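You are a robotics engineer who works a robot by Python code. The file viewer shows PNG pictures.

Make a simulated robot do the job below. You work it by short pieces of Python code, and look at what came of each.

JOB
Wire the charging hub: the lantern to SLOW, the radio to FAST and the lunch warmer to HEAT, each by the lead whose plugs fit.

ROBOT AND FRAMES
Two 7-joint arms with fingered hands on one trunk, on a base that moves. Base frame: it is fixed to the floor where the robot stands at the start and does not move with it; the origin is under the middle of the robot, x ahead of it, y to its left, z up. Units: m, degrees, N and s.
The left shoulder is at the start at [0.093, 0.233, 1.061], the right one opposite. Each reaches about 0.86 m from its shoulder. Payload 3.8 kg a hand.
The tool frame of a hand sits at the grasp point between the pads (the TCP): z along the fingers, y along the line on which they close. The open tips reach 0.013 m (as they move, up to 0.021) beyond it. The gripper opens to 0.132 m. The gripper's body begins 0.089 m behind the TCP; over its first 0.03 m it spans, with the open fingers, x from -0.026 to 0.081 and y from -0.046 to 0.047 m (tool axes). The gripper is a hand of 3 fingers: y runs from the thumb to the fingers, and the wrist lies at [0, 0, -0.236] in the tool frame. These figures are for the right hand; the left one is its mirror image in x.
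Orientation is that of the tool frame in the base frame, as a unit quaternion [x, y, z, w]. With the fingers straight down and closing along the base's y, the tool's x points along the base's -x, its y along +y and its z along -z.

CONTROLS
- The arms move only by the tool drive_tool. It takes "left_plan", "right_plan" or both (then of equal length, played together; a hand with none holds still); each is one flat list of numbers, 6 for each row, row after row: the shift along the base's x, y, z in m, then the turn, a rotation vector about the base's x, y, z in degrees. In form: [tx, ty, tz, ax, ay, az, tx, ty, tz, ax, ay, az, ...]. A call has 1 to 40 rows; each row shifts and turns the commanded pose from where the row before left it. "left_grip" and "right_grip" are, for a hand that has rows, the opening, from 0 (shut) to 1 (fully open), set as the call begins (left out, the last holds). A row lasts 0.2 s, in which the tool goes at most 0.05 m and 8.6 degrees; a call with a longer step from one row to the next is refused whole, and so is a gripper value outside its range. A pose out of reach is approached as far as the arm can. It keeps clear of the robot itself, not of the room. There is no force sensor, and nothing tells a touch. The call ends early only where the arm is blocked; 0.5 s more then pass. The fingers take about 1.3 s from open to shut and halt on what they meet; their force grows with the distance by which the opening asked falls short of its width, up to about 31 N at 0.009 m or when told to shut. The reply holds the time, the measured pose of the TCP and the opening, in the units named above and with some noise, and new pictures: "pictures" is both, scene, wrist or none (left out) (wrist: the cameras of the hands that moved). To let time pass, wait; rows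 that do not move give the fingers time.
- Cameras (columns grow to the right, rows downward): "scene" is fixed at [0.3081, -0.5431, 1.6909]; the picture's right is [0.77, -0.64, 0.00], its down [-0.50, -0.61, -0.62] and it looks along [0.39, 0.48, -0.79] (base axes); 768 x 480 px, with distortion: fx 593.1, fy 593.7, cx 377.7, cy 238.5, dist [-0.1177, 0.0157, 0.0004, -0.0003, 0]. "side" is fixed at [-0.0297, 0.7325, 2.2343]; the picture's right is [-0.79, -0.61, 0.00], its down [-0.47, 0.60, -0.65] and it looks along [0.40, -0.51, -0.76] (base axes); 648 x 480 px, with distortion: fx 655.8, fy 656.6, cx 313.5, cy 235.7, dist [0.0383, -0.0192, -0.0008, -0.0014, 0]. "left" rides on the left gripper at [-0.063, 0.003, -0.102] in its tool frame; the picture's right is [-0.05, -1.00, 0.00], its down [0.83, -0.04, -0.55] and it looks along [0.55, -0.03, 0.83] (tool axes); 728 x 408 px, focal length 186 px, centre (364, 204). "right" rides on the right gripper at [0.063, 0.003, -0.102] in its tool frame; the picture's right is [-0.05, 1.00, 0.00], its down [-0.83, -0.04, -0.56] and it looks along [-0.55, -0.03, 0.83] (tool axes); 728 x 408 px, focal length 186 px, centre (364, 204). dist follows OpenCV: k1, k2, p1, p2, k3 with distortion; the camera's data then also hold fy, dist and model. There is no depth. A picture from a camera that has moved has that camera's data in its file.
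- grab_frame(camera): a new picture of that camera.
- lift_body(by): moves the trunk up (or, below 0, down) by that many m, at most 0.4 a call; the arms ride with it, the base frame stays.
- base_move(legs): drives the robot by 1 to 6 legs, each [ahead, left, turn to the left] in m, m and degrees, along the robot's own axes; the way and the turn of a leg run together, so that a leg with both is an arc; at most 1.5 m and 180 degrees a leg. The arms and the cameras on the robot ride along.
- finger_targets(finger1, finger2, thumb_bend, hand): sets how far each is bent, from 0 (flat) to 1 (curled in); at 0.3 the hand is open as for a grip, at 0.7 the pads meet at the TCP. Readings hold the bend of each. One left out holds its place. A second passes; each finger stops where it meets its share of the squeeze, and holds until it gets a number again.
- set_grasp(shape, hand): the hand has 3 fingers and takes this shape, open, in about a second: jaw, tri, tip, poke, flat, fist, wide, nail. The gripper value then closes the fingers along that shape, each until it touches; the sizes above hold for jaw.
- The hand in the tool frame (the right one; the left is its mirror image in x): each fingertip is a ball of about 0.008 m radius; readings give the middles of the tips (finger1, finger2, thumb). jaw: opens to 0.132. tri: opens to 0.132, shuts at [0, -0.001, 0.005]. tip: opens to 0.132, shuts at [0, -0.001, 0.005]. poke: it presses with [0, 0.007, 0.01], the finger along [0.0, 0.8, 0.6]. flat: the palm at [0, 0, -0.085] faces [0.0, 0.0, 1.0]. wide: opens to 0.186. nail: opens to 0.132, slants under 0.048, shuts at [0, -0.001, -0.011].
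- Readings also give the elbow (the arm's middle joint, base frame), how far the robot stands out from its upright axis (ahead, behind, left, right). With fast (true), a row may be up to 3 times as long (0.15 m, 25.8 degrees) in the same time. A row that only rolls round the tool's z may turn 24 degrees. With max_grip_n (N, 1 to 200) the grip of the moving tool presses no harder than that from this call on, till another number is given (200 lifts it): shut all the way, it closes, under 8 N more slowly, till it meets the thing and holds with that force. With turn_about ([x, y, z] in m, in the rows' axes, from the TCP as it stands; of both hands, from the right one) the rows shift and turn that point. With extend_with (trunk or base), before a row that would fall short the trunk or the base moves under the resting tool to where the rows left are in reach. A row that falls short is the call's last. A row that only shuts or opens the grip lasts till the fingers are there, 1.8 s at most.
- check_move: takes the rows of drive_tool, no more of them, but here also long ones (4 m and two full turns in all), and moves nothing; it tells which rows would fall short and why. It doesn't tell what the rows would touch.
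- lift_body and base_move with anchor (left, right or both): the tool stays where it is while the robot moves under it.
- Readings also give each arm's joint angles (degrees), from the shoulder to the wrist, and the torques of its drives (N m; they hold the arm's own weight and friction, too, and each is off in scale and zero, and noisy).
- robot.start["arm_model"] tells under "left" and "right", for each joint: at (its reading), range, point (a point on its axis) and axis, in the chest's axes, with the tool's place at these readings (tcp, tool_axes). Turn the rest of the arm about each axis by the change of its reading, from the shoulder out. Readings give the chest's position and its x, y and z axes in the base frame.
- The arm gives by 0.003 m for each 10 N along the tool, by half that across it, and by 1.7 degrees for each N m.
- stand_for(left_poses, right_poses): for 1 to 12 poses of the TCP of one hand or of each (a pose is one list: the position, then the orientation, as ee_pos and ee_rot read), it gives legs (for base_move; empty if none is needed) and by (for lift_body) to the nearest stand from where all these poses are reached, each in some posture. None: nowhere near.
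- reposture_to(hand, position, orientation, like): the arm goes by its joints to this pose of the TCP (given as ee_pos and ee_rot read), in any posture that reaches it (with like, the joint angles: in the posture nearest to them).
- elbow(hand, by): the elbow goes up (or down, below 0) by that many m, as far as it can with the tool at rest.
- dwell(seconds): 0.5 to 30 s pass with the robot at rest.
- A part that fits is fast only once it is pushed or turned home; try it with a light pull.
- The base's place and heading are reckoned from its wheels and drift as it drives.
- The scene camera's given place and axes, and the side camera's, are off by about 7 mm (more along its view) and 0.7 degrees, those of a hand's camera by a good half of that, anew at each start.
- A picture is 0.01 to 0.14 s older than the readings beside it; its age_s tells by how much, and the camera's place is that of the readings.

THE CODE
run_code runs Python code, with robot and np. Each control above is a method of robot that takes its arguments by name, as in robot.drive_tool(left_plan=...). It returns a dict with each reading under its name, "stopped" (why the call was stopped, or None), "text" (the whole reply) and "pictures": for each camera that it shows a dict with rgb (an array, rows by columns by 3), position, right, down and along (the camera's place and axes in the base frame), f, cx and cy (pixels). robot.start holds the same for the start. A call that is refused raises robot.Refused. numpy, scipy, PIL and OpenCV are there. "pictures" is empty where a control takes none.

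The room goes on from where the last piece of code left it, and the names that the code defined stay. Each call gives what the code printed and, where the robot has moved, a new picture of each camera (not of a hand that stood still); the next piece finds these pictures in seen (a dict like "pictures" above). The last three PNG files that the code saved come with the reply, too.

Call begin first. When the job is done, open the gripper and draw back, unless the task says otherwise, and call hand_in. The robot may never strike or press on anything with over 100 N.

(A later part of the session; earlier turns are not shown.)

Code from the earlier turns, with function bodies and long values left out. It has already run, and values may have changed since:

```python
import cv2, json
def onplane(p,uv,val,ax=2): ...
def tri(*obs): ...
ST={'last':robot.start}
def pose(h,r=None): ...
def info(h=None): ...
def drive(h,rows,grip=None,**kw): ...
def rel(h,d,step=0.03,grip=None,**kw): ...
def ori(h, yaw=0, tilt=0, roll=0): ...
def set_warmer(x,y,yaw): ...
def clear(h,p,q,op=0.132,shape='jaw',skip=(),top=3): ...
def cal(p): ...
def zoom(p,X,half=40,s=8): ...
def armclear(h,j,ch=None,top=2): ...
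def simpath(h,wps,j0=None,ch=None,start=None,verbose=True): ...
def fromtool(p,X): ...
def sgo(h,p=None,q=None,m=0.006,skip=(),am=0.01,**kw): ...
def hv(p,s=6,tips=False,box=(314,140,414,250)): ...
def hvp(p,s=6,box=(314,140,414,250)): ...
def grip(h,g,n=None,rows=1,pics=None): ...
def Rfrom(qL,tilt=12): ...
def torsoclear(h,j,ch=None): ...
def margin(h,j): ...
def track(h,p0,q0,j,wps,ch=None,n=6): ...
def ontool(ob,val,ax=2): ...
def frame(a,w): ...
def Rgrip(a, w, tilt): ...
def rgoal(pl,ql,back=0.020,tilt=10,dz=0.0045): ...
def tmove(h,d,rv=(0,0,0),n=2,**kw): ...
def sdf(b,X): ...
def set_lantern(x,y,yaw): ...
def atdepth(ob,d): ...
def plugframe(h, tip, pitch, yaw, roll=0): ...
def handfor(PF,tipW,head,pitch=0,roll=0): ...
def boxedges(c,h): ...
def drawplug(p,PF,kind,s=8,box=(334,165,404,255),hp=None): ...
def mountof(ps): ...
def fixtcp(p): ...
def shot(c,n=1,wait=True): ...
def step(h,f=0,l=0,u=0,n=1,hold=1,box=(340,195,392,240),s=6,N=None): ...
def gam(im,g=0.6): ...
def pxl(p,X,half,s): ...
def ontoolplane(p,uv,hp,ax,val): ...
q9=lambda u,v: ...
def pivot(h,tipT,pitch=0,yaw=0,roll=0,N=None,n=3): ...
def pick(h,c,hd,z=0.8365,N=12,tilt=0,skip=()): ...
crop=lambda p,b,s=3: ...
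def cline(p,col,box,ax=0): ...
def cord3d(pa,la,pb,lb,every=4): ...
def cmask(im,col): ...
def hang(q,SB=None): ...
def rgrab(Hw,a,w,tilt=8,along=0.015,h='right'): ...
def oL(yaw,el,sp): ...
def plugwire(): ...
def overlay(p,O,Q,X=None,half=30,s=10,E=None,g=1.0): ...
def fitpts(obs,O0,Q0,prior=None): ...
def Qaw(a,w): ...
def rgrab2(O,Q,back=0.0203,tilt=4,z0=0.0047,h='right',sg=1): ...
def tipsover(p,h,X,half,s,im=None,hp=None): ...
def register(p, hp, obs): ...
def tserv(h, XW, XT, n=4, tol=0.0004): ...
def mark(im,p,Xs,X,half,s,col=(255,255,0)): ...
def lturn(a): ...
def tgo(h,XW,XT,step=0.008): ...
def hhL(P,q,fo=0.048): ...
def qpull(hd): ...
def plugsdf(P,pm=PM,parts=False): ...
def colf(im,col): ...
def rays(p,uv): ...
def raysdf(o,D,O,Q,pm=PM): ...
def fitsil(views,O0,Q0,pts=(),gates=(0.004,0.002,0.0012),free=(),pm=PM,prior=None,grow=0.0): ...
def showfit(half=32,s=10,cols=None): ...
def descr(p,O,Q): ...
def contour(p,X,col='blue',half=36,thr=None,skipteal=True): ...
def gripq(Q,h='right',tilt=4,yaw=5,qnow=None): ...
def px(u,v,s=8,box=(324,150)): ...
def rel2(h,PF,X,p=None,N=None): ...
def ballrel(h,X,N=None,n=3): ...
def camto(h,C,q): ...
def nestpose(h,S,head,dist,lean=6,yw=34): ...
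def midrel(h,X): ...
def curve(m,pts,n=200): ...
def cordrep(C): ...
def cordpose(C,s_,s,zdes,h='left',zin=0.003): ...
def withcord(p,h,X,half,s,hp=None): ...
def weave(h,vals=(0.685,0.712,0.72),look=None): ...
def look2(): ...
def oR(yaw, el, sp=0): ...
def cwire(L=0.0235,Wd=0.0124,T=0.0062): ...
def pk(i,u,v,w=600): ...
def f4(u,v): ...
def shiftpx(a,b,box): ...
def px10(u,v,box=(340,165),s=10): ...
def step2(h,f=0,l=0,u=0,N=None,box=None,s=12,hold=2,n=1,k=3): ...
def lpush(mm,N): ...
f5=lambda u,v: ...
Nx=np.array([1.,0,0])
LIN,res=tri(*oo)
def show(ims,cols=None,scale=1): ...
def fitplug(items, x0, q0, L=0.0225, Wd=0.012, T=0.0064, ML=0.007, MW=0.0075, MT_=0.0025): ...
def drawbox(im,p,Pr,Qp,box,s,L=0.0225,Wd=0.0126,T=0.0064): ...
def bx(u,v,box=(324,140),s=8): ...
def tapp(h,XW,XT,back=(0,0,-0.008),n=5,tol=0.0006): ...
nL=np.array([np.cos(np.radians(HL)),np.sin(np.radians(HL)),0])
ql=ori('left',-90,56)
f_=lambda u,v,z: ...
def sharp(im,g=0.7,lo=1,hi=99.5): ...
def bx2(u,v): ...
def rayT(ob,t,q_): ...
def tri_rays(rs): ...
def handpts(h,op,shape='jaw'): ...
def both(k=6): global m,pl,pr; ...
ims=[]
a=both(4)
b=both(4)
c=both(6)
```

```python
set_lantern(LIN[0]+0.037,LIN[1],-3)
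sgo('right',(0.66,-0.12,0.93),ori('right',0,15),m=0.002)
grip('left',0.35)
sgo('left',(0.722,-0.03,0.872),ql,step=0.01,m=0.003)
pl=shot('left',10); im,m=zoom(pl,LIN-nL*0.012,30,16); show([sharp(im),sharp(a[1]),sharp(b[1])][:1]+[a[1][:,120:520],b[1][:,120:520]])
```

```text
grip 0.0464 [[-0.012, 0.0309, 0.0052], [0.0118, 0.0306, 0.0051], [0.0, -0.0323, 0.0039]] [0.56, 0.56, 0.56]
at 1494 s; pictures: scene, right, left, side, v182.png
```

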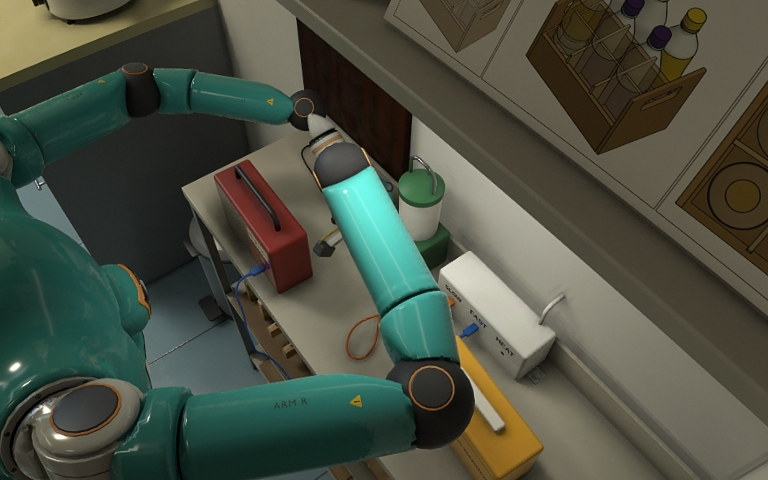

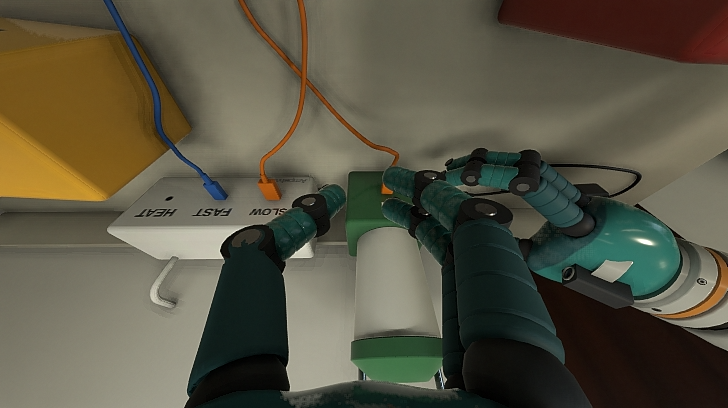

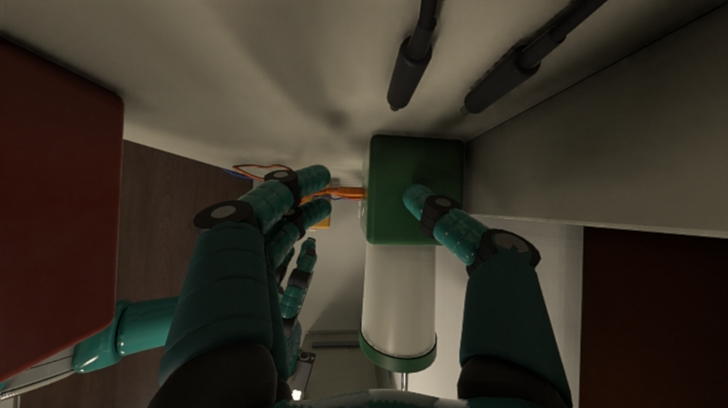

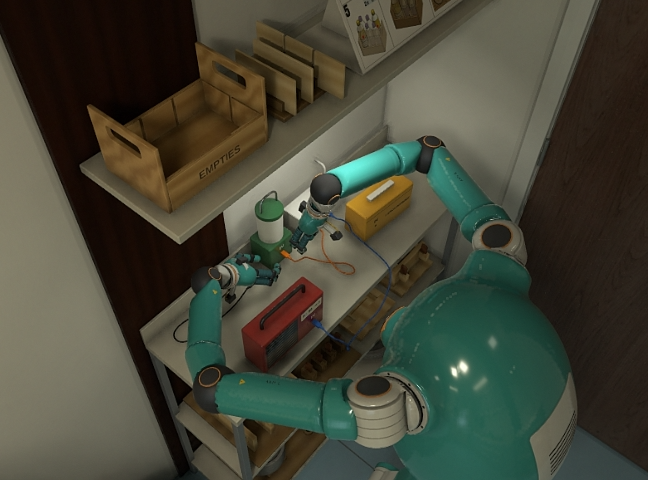

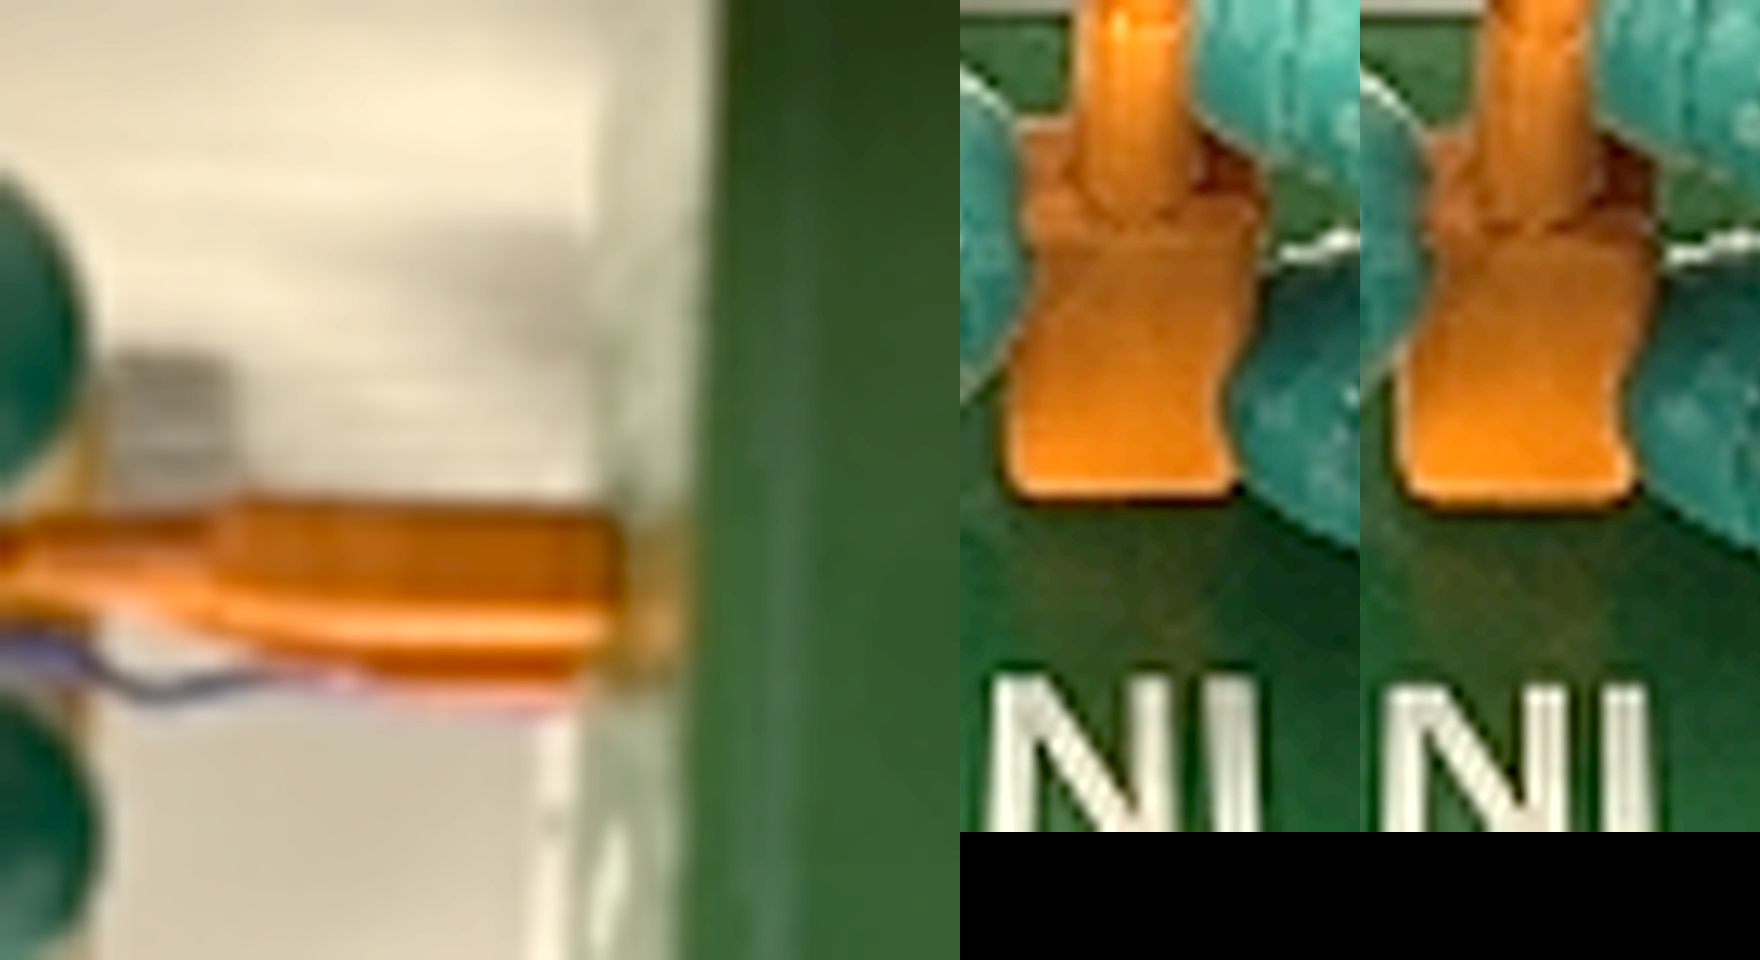

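```python
sgo('left',(0.70,0.03,0.90),ql,step=0.02,m=0.003); sgo('left',(0.69,0.08,1.02),ori('left',-90,35))
sgo('right',(0.62,-0.22,1.02),ori('right',-20,5))
sgo('right',(0.60,-0.33,1.03),ori('right',-50,0)); wa=shot('right',3)
sgo('right',(0.605,-0.42,1.02),ori('right',-97,0)); grip('right',0.85,22); wb=shot('right',3)
show([cv2.resize(wa['rgb'],None,fx=2,fy=2,interpolation=cv2.INTER_CUBIC)]); show([cv2.resize(wb['rgb'],None,fx=2,fy=2,interpolation=cv2.INTER_CUBIC)]); info('right')
```

```text
goto err left [-0.0032 -0.0015 -0.0005] 0.28139948118416575
goto err right [0.0008 0.0009 0.0028] 0.3861416781678162
grip 0.1108 [[0.012, 0.0639, 0.005], [-0.0116, 0.0637, 0.0055], [-0.0002, -0.0647, 0.0037]] [0.36, 0.36, 0.37]
right pos [ 0.6042 -0.4181  1.0196] z [-0.0055  0.0032 -1.    ] y [ 0.9926 -0.1214 -0.0058] open 0.1108 bend [0.36, 0.36, 0.37] 
   j [88.2, 94.9, -51.9, 97.3, 102.9, -100.6, 34.5] elb [0.3326, -0.5302, 1.1945] t 1503.9
at 1504 s; pictures: scene, right, left, side, v183.png, v184.png
```

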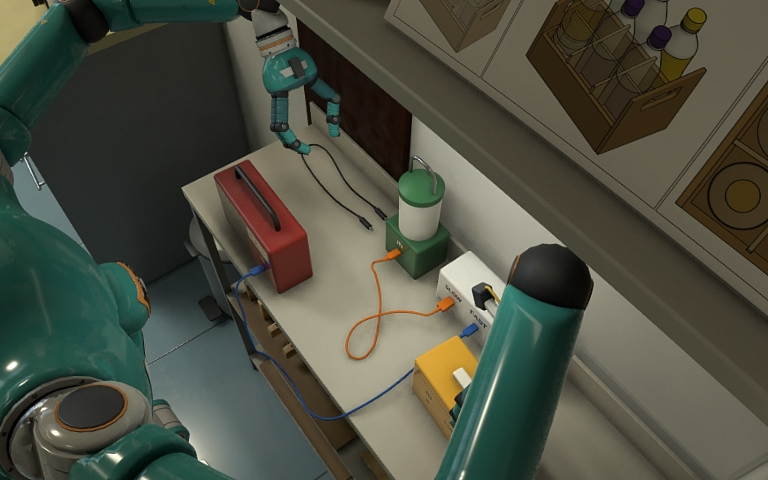

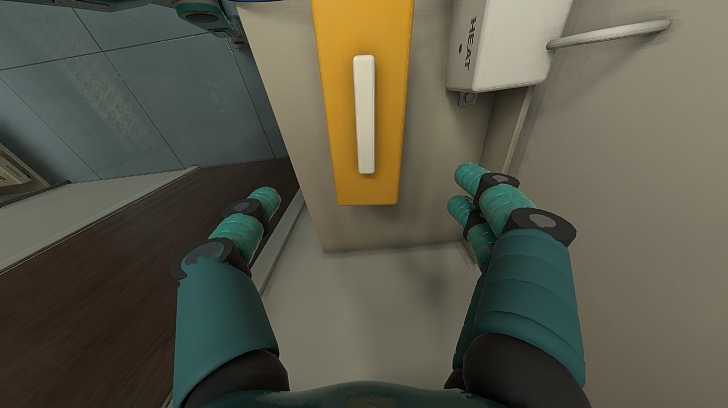

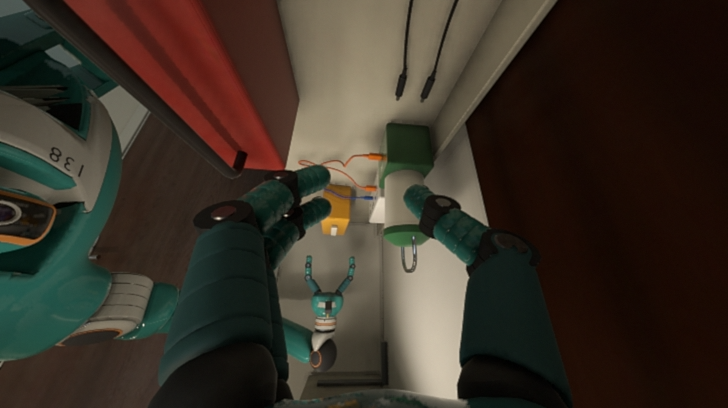

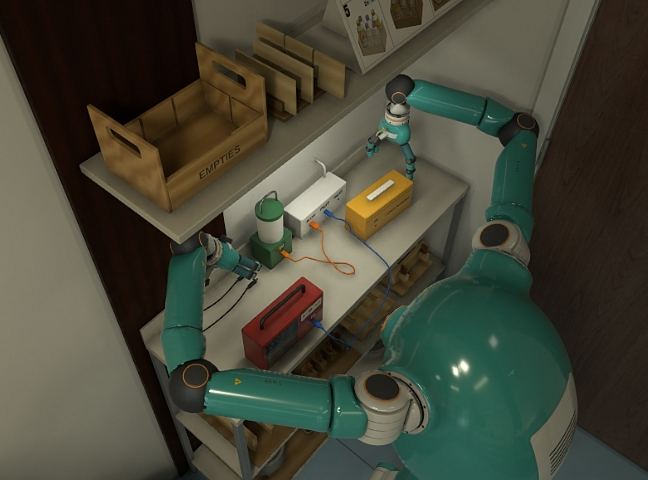

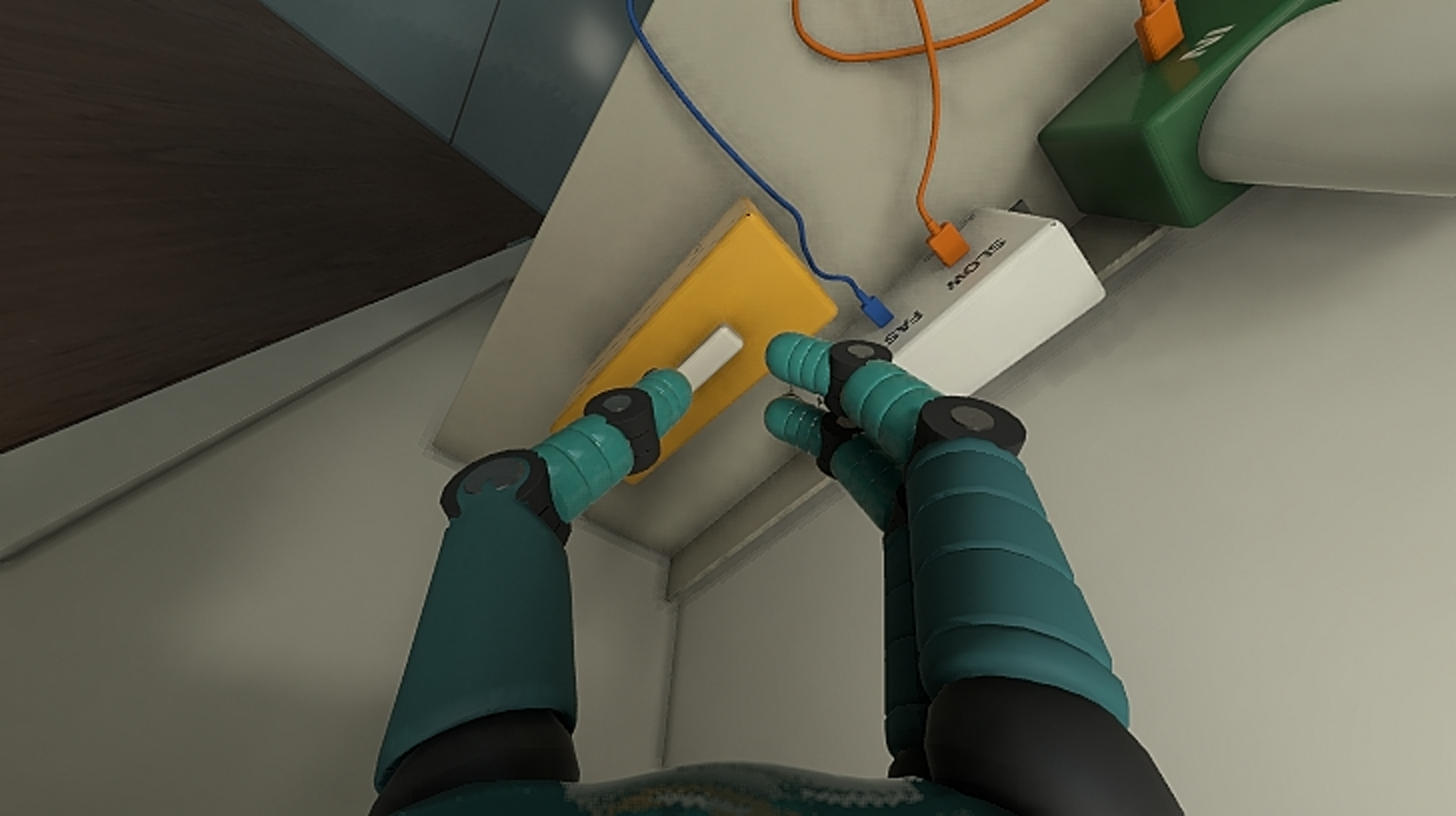

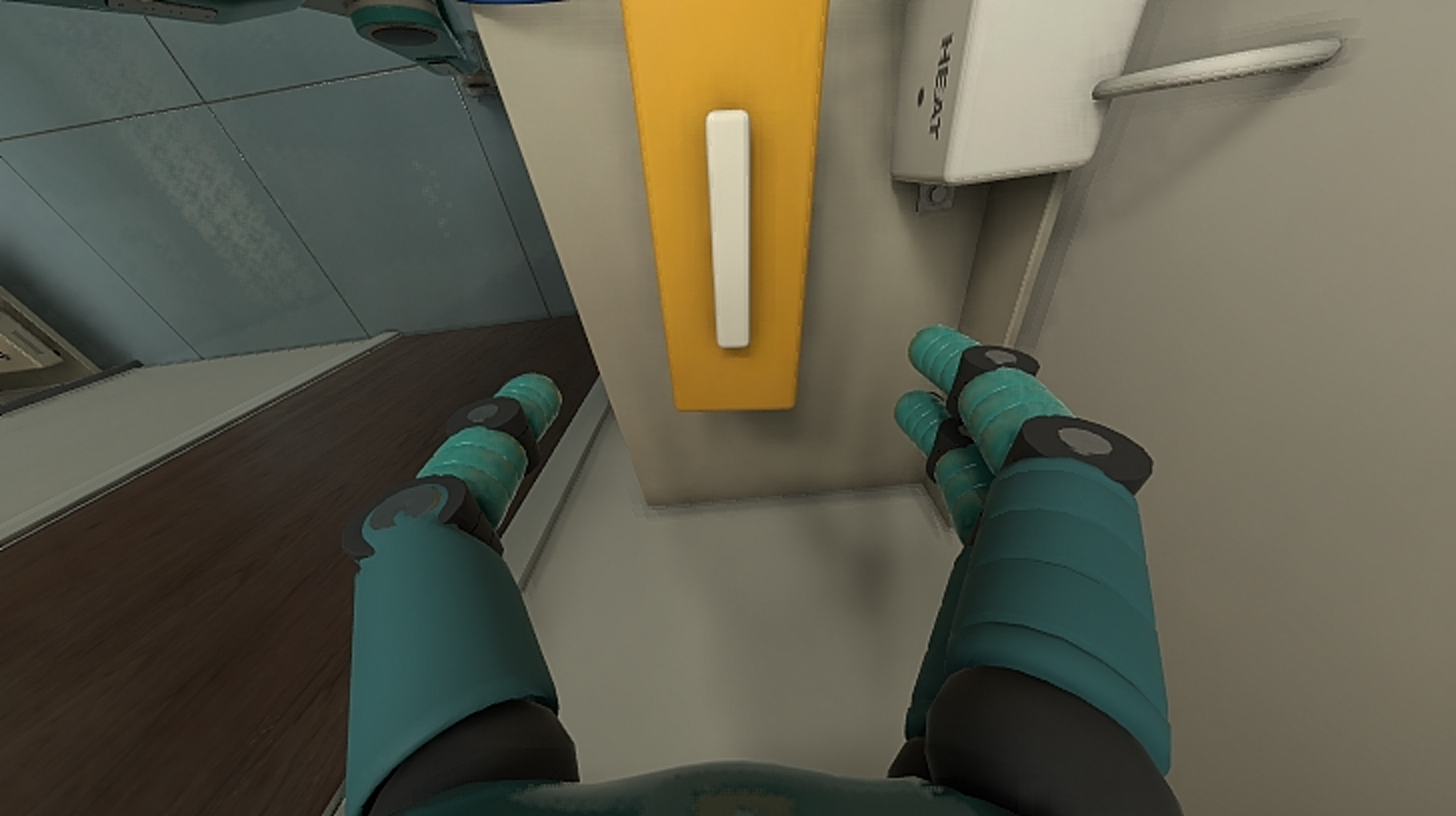

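```python
A=cal(wa);Bb=cal(wb)
print('RF',tri((A,(551/2,428/2)),(Bb,(676/2,410/2))),'RB',tri((A,(632/2,486/2)),(Bb,(795/2,409/2))))
print('handle L',tri((A,(735/2,333/2)),(Bb,(728/2,113/2))))
zt=0.927
cs=[onplane(A,(750/2,211/2),zt),onplane(A,(838/2,312/2),zt),onplane(Bb,(795/2,409/2),zt),onplane(Bb,(676/2,410/2),zt)]
print(np.array(cs).round(4)); WC0=np.mean(cs,0); d=(cs[0]+cs[1]-cs[2]-cs[3])/2; WY0=np.degrees(np.arctan2(d[1],d[0]))-90; print(WC0,WY0,np.linalg.norm(d),np.linalg.norm(cs[0]-cs[1]))
print('edge',onplane(Bb,(625/2,20/2),zt),onplane(Bb,(827/2,20/2),zt))
print('hub right end',onplane(Bb,(947/2,184/2),0.905),onplane(Bb,(893/2,178/2),0.819))
WS0=shot('side',3); WS1=shot('scene',2)
set_warmer(WC0[0],WC0[1],WY0)
qw=ori('right',WY0-90,0); pw=np.array([WC0[0]-0.003,WC0[1]-0.025,0.893])
print(clear('right',pw,qw,0.11)); simpath('right',[(pw,qw),(pw+[0.07,-0.022,0],ori('right',-92,0)),(pw+[0,-0.12,0],qw)])
```

```text
RF (array([ 0.5584, -0.4859,  0.914 ]), [[-0.9, 0.3], [0.5, -0.8]]) RB (array([ 0.6341, -0.4963,  0.9185]), [[0.3, -0.1], [-0.3, 0.3]])
handle L (array([ 0.6167, -0.3416,  0.9288]), [[-0.3, -0.0], [0.4, -0.4]])
[[ 0.5845 -0.2874  0.927 ]
 [ 0.6564 -0.2967  0.927 ]
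 [ 0.6336 -0.49    0.927 ]
 [ 0.561  -0.4788  0.927 ]]
[ 0.6089 -0.3882  0.927 ] -6.865232500120115 0.1936908049194278 0.07250245538602747
edge [ 0.5839 -0.3093  0.927 ] [ 0.6561 -0.3214  0.927 ]
hub right end [ 0.7178 -0.3844  0.905 ] [ 0.7228 -0.3858  0.819 ]
[(0.018, 'warmer'), (0.035, 'whandle'), (0.037, 'hub')]
right [ 0.6059 -0.4132  0.893 ] j [ 76.  93. -58. 102.  96. -83.  37.] err 0.000 arm (0.059, 'rwall') hand [(-0.027, 'warmer')] elb [ 0.33 -0.53  1.16]
right [ 0.6759 -0.4352  0.893 ] j [ 81.  82. -59.  82.  93. -88.  22.] err 0.000 arm (0.061, 'rwall') hand [(-0.013, 'warmer')] elb [ 0.39 -0.51  1.14]
right [ 0.6059 -0.5332  0.893 ] j [ 71.  98. -58.  85. 101. -81.  14.] err 0.000 arm (0.051, 'rwall') hand [(0.0232, 'warmer')] elb [ 0.31 -0.54  1.17]
at 1505 s; pictures: scene, side
```

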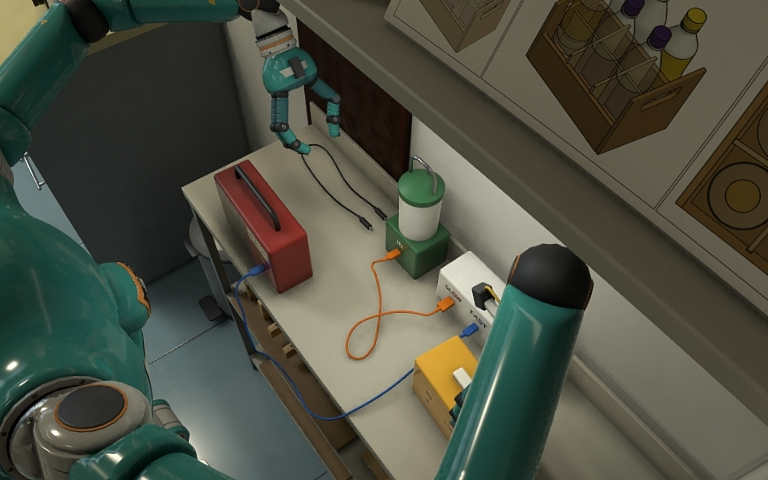

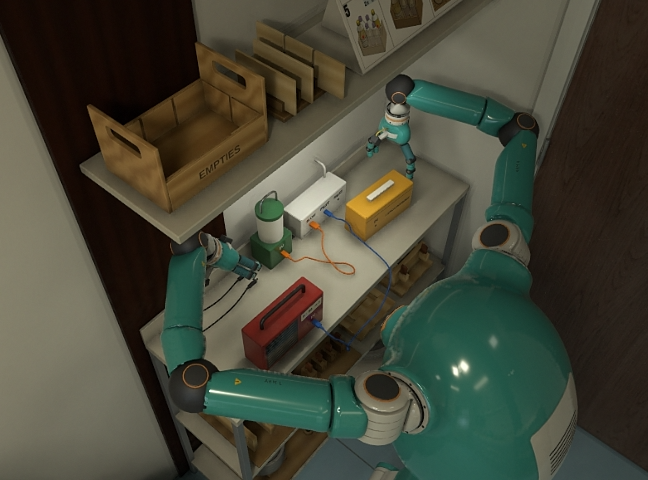

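```python
sgo('right',pw+[0,-0.002,0.06],qw); sgo('right',pw+[0,-0.002,0],qw,step=0.012)
grip('right',0,22); t0=ST['last']['right_joint torques']; print(t0); wc=shot('right',2)
drive('right',[[0.001,-0.0022,0,0,0,0.5]]*10+[[0]*6]); print(pose('right')[0],ST['last']['right_joint torques'])
rel('right',(0.045,0,0),step=0.006); print(pose('right')[0],ST['last']['right_joint torques'])
wd=shot('right',2); ps=shot('side',3)
show([wc['rgb'],wd['rgb']]); show(sharp(zoom(ps,(0.68,-0.33,0.87),60,7)[0]))
```

```text
grip 0.0711 [[0.0123, 0.0435, 0.0052], [-0.0118, 0.0444, 0.0053], [-0.0005, -0.0454, 0.0038]] [0.48, 0.48, 0.48]
[8.2, 12.31, 4.92, -0.15, 0.03, -0.21, 0.13]
[ 0.6147 -0.4348  0.8907] [7.84, 15.57, 5.35, -2.63, -1.74, -0.01, -0.09]
[ 0.6564 -0.4403  0.8917] [10.47, 10.55, 5.82, -0.68, -0.92, 1.34, 0.39]
at 1516 s; pictures: scene, right, side, v185.png, v186.png
```

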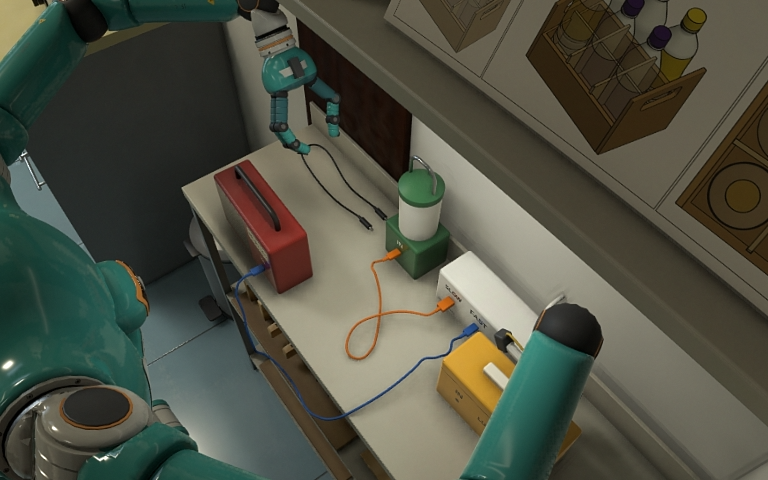

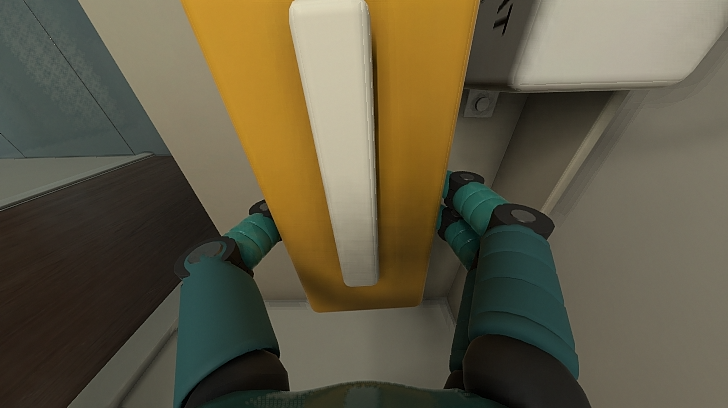

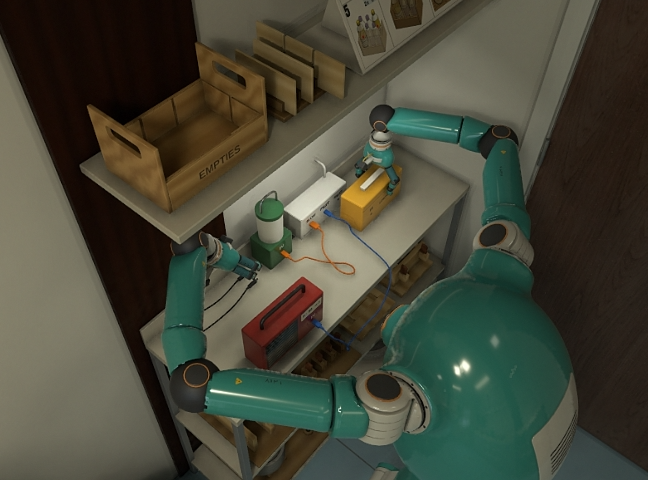

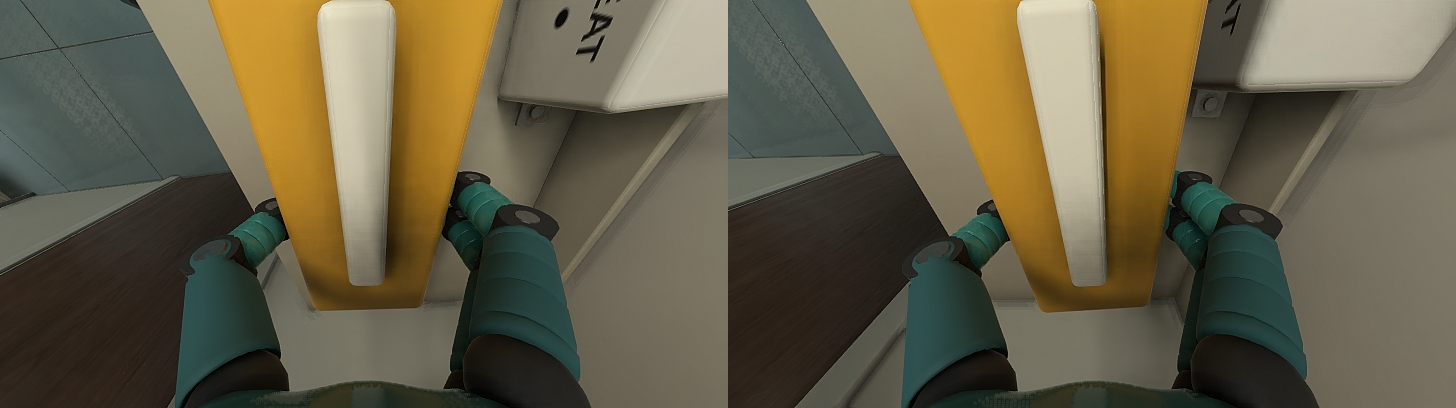

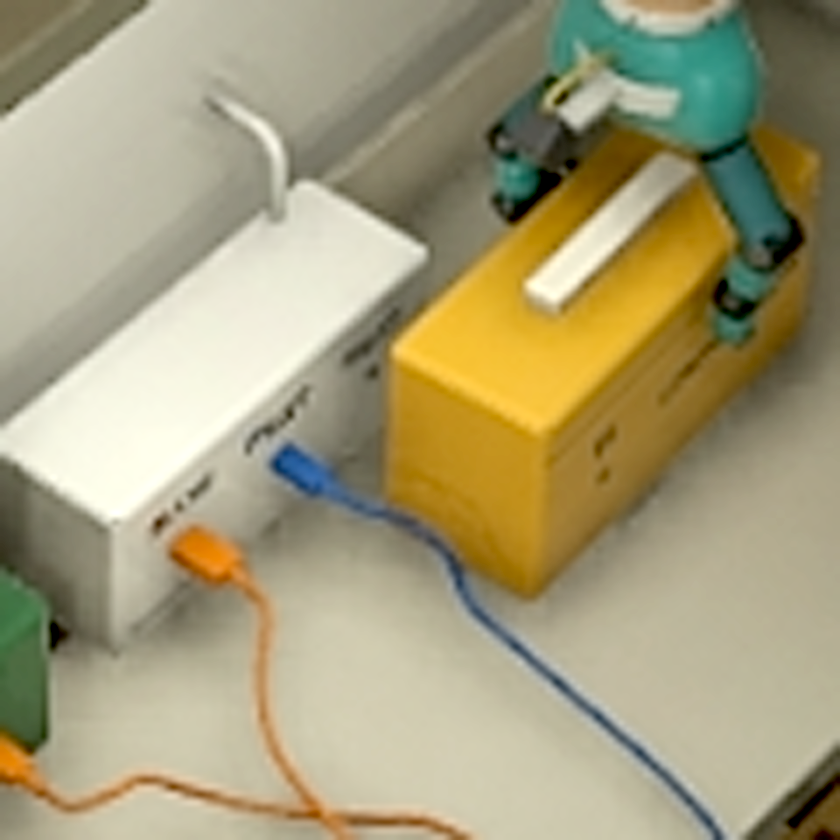

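```python
drive('right',[[0.003,0.0,0,0,0,-0.5]]*6+[[0]*6]); print(pose('right')[0],ST['last']['right_joint torques'])
CMD={'d':np.zeros(3),'p0':pose('right')[0]}
for i in range(4): step('right',f=2.5,N=Nx)
wd=shot('right',2); ps=shot('side',3)
show([wd['rgb'],sharp(zoom(ps,(0.70,-0.33,0.87),45,8)[0])])
```

```text
[ 0.6756 -0.4381  0.8916] [11.52, 9.63, 5.85, -0.16, -0.67, 1.37, 0.43]
cmd [2.5 0.  0. ] meas [2.5 0.8 1. ] lag [-0.  -0.8 -1. ] tq [11.63, 9.27, 5.5, -1.41, -0.98, 1.26] op 0.0704
cmd [5. 0. 0.] meas [ 4.8 -0.8  0.1] lag [ 0.2  0.8 -0.1] tq [11.45, 9.64, 5.32, -0.84, -1.04, 1.27] op 0.0704
cmd [7.5 0.  0. ] meas [ 6.5 -1.8  0.2] lag [ 1.   1.8 -0.2] tq [11.93, 11.69, 6.27, -1.8, -1.41, 1.61] op 0.0703
cmd [10.  0.  0.] meas [ 7.1 -3.4  0.2] lag [ 2.9  3.4 -0.2] tq [13.62, 10.87, 6.66, -2.49, -1.81, 1.83] op 0.0695
at 1521 s; pictures: scene, right, side, v187.png
```

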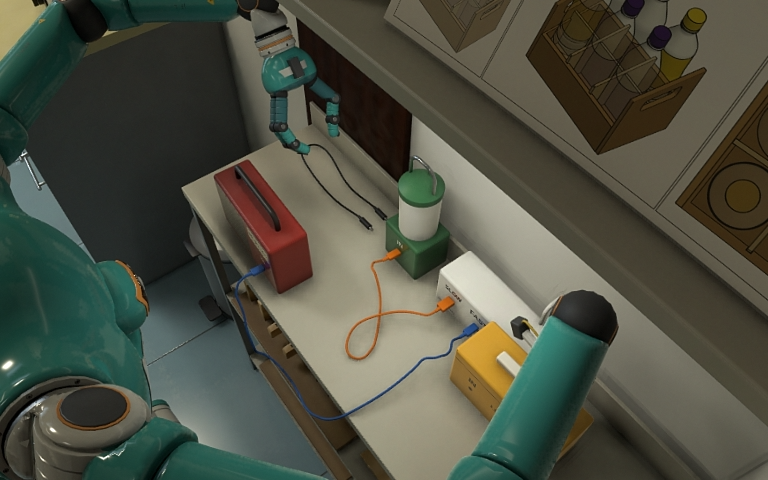

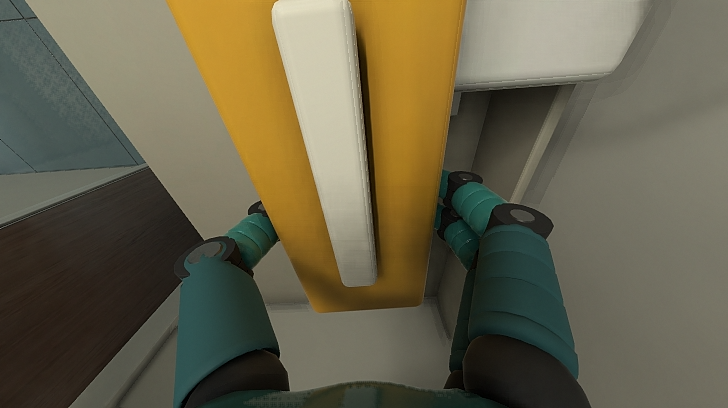

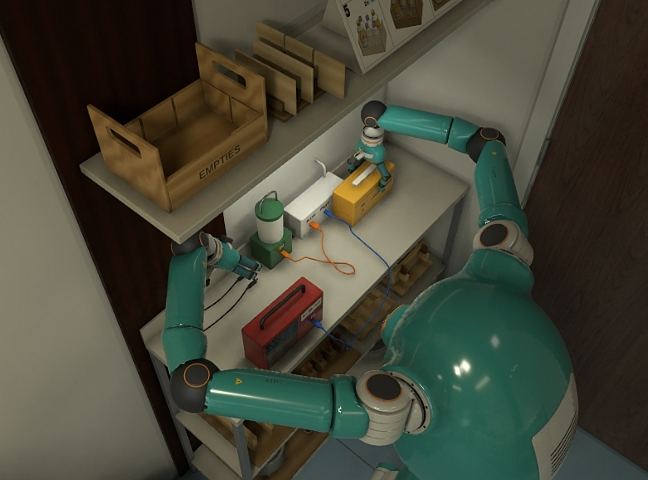

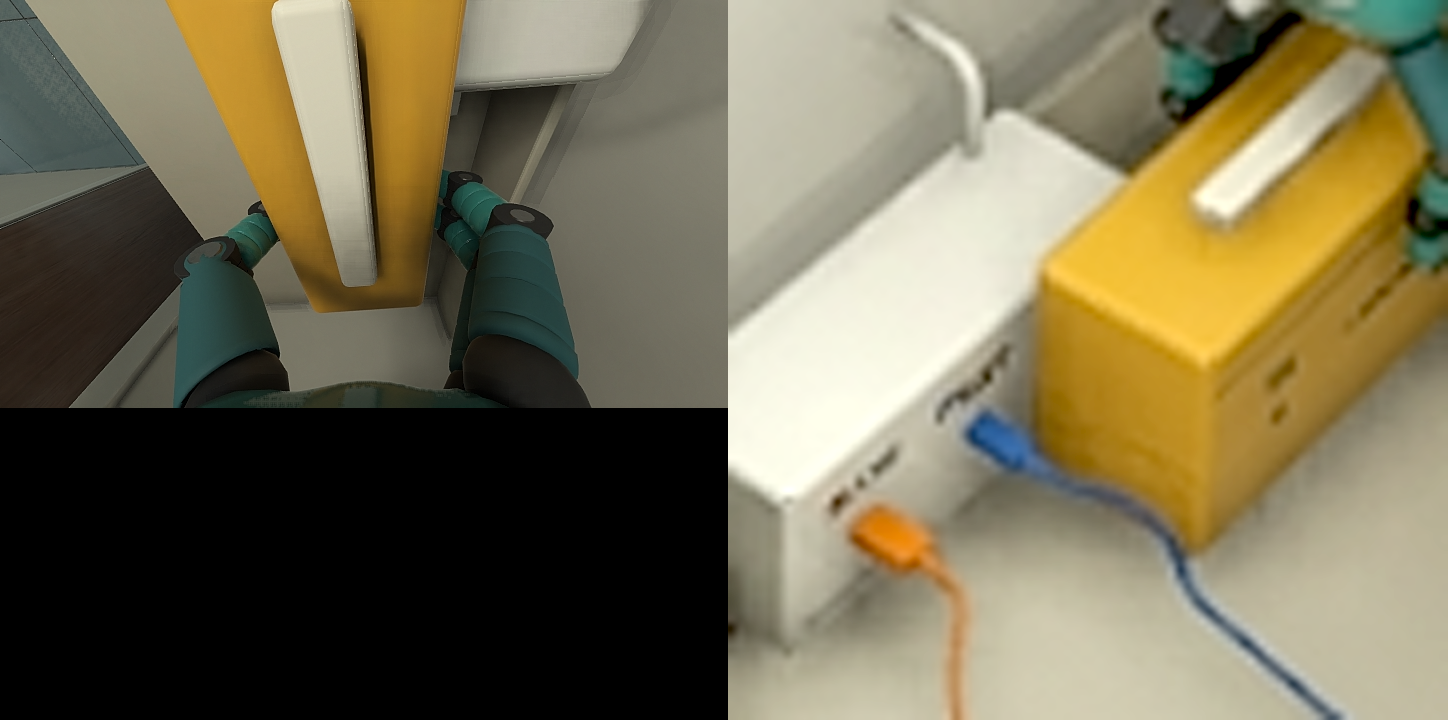

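```python
step('right',f=-5,N=Nx); grip('right',0.8)
p,q_=pose('right'); set_warmer(0.682,-0.412,0.5)
sgo('right',p+[0,0,0.085],q_,m=0.0,step=0.015); wtop=None
grip('right',0.2,12)
sgo('right',(0.66,-0.37,1.0),ori('right',-90,0)); wtop=shot('right',3)
sgo('right',(0.60,-0.35,0.97),ori('right',-20,8)); 
obs=[]
for p_,q_ in [((0.60,-0.355,0.885),ori('right',0,12)),((0.615,-0.355,0.862),ori('right',0,45)),((0.61,-0.325,0.875),ori('right',-30,25))]:
    sgo('right',p_,q_,step=0.02); obs.append(shot('right',3))
ims=[];m=[]
for o in obs:
    im,mm=zoom(o,(0.644,-0.353,0.861),24,12); ims.append(im); m.append(mm)
show(ims); show([cv2.resize(wtop['rgb'],None,fx=2,fy=2,interpolation=cv2.INTER_CUBIC)])
```

```text
cmd [5. 0. 0.] meas [ 6.7 -1.1 -0.1] lag [-1.7  1.1  0.1] tq [11.5, 10.71, 5.51, -0.92, -0.39, 0.55] op 0.0705
grip 0.1044 [[0.0114, 0.0601, 0.0045], [-0.0124, 0.0605, 0.0051], [-0.0005, -0.0618, 0.0038]] [0.38, 0.38, 0.38]
goto err right [0.0005 0.0019 0.003 ] 0.16207246959631705
grip 0.0269 [[0.0122, 0.0213, 0.0051], [-0.0117, 0.0214, 0.0043], [0.0004, -0.0228, 0.0044]] [0.62, 0.62, 0.62]
Traceback (most recent call last):
  File "code352", line 9, in <module>
    sgo('right',p_,q_,step=0.02); obs.append(shot('right',3))
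    ~~~^^^^^^^^^^^^^^^^^^^^^^^^^
  File "code38", line 7, in sgo
    if c[0]<m: raise Exception('too close %s'%(c,))
               ^^^^^^^^^^^^^^^^^^^^^^^^^^^^^^^^^^^^
Exception: too close (0.0042, 'warmer')
at 1537 s; pictures: scene, right, side
```

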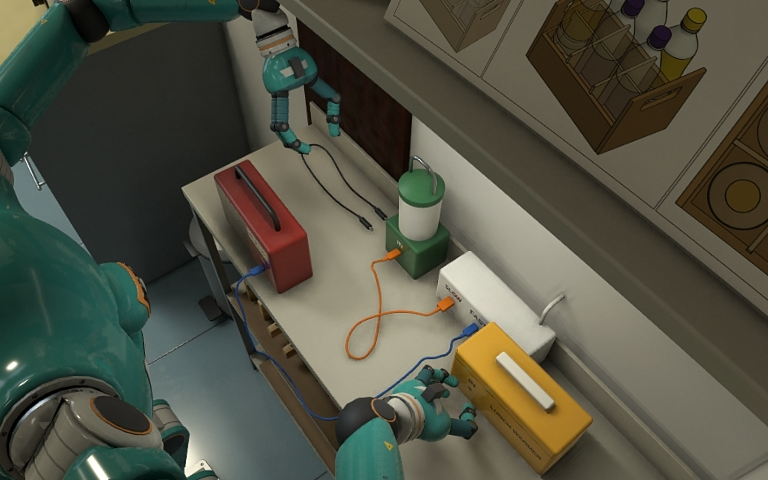

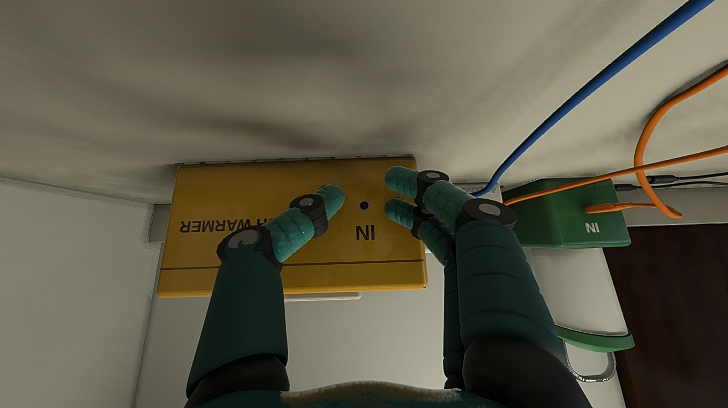

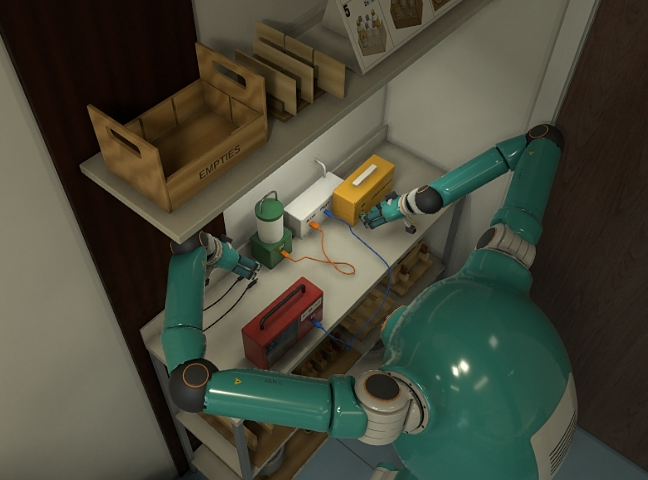

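```python
info('right'); print(armclear('right',ST['last']['right_joint angles'])[:2])
ims=[];m=[]
for o in obs:
    im,mm=zoom(o,(0.644,-0.353,0.861),24,12); ims.append(im); m.append(mm)
show(ims); show([cv2.resize(wtop['rgb'],None,fx=2,fy=2,interpolation=cv2.INTER_CUBIC)])
```

```text
right pos [ 0.6147 -0.3557  0.863 ] z [ 0.7075 -0.0018 -0.7068] y [ 0.0008  1.     -0.0018] open 0.0269 bend [0.62, 0.62, 0.62] 
   j [50.7, 103.1, -56.3, 136.5, 25.3, -46.3, -2.4] elb [0.2762, -0.5536, 1.1728] t 1536.9
[(0.042, 'rwall'), (0.166, 'table')]
at 1537 s; pictures: v188.png, v189.png
```

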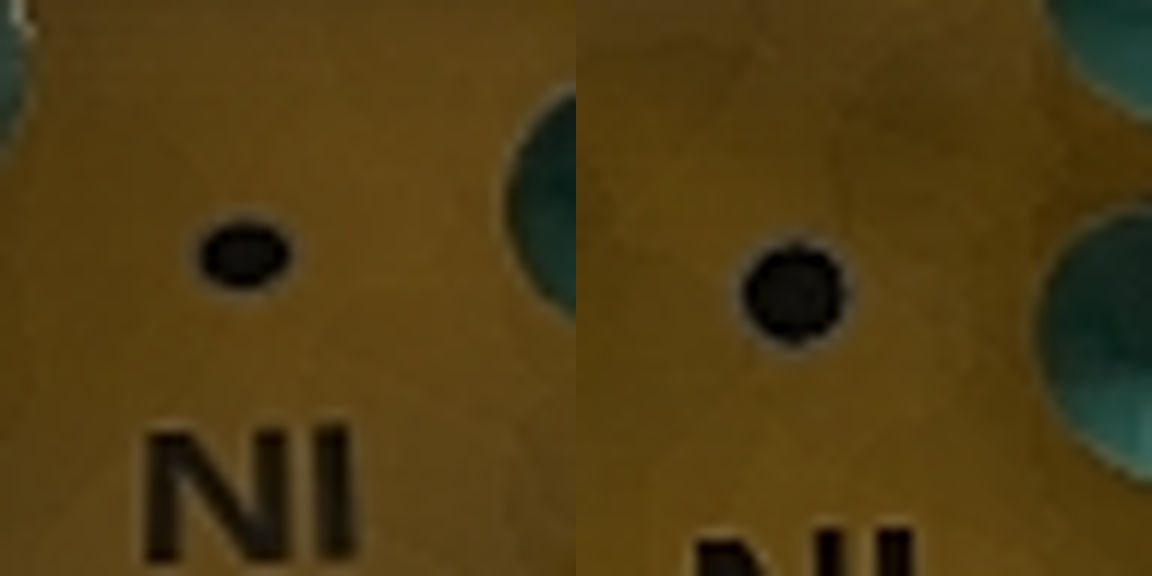

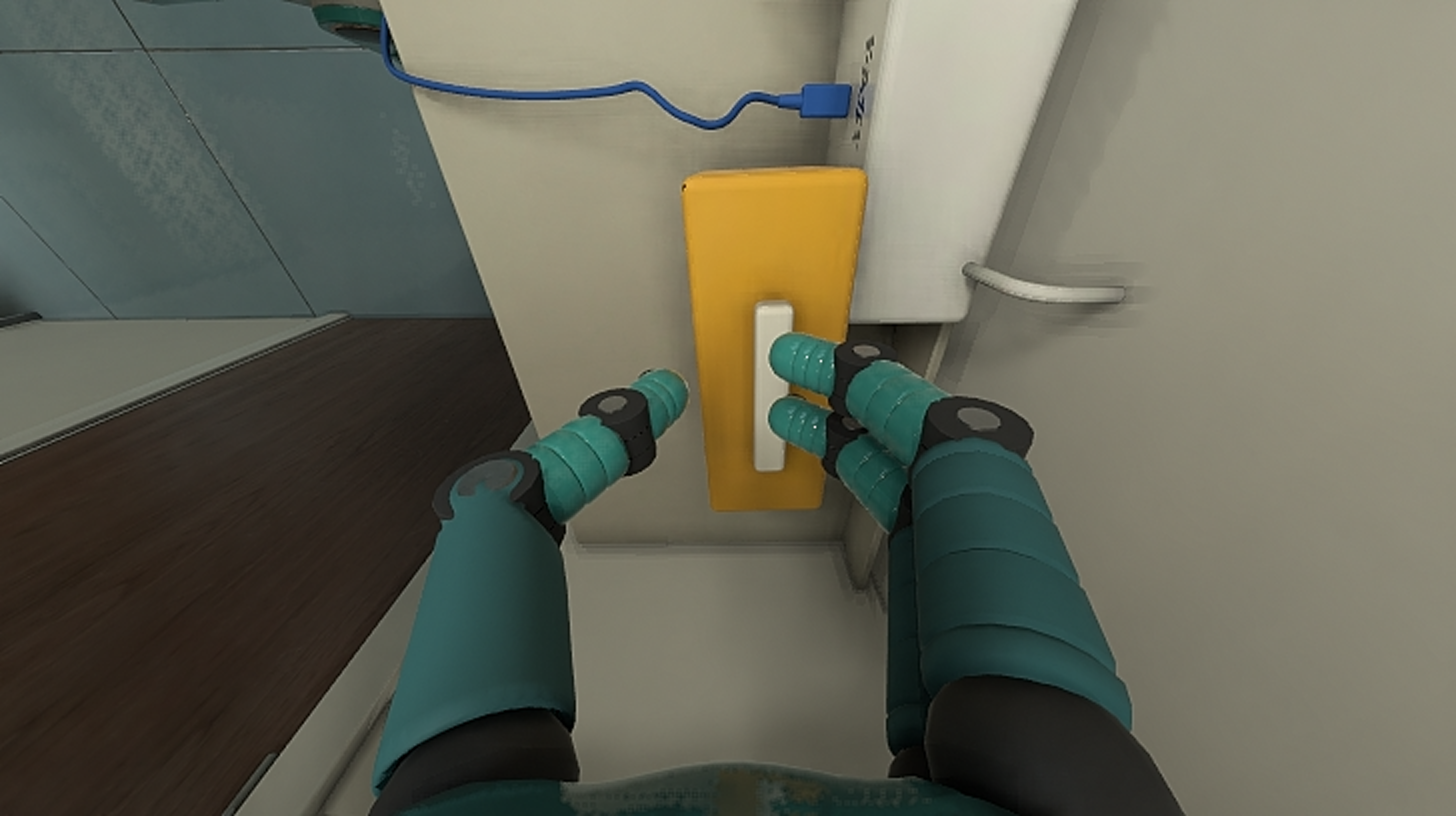

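```python
WIN,res=tri(pk(0,244,255,576),pk(1,794,294,576)); print(WIN,res)
Wt=cal(wtop); a=onplane(Wt,(684/2,190/2),0.919); b=onplane(Wt,(711/2,505/2),0.919); print(a,b,np.degrees(np.arctan2((a-b)[1],(a-b)[0]))-90)
CMD={'d':np.zeros(3),'p0':pose('right')[0]}
step('right',f=6,n=2,N=Nx)
for i in range(5): step('right',f=2,N=Nx)
```

```text
[ 0.6384 -0.3575  0.8615] [[-0.9, 0.1], [1.0, -0.1]]
[ 0.6434 -0.3169  0.919 ] [ 0.6407 -0.5076  0.919 ] -0.8102180828198442
cmd [6. 0. 0.] meas [4.7 1.8 1.1] lag [ 1.3 -1.8 -1.1] tq [6.02, 12.37, 4.75, 0.0, -1.02, -0.08] op 0.027
cmd [8. 0. 0.] meas [5.9 0.1 0.8] lag [ 2.1 -0.1 -0.8] tq [6.01, 13.43, 5.13, -0.2, -1.36, -0.14] op 0.0269
cmd [10.  0.  0.] meas [5.5 1.5 0.3] lag [ 4.5 -1.5 -0.3] tq [6.88, 13.36, 5.97, -1.72, -1.7, 0.03] op 0.0262
cmd [12.  0.  0.] meas [4.9 1.3 0.2] lag [ 7.1 -1.3 -0.2] tq [8.02, 14.01, 6.97, -3.28, -2.23, 0.07] op 0.0264
cmd [14.  0.  0.] meas [ 5.8  0.6 -0.5] lag [ 8.2 -0.6  0.5] tq [8.76, 13.35, 7.08, -3.36, -2.32, 0.03] op 0.0268
cmd [16.  0.  0.] meas [7.3 0.9 1.5] lag [ 8.7 -0.9 -1.5] tq [9.46, 13.49, 7.79, -4.48, -2.81, -0.04] op 0.0267
at 1541 s; pictures: scene, right, side
```

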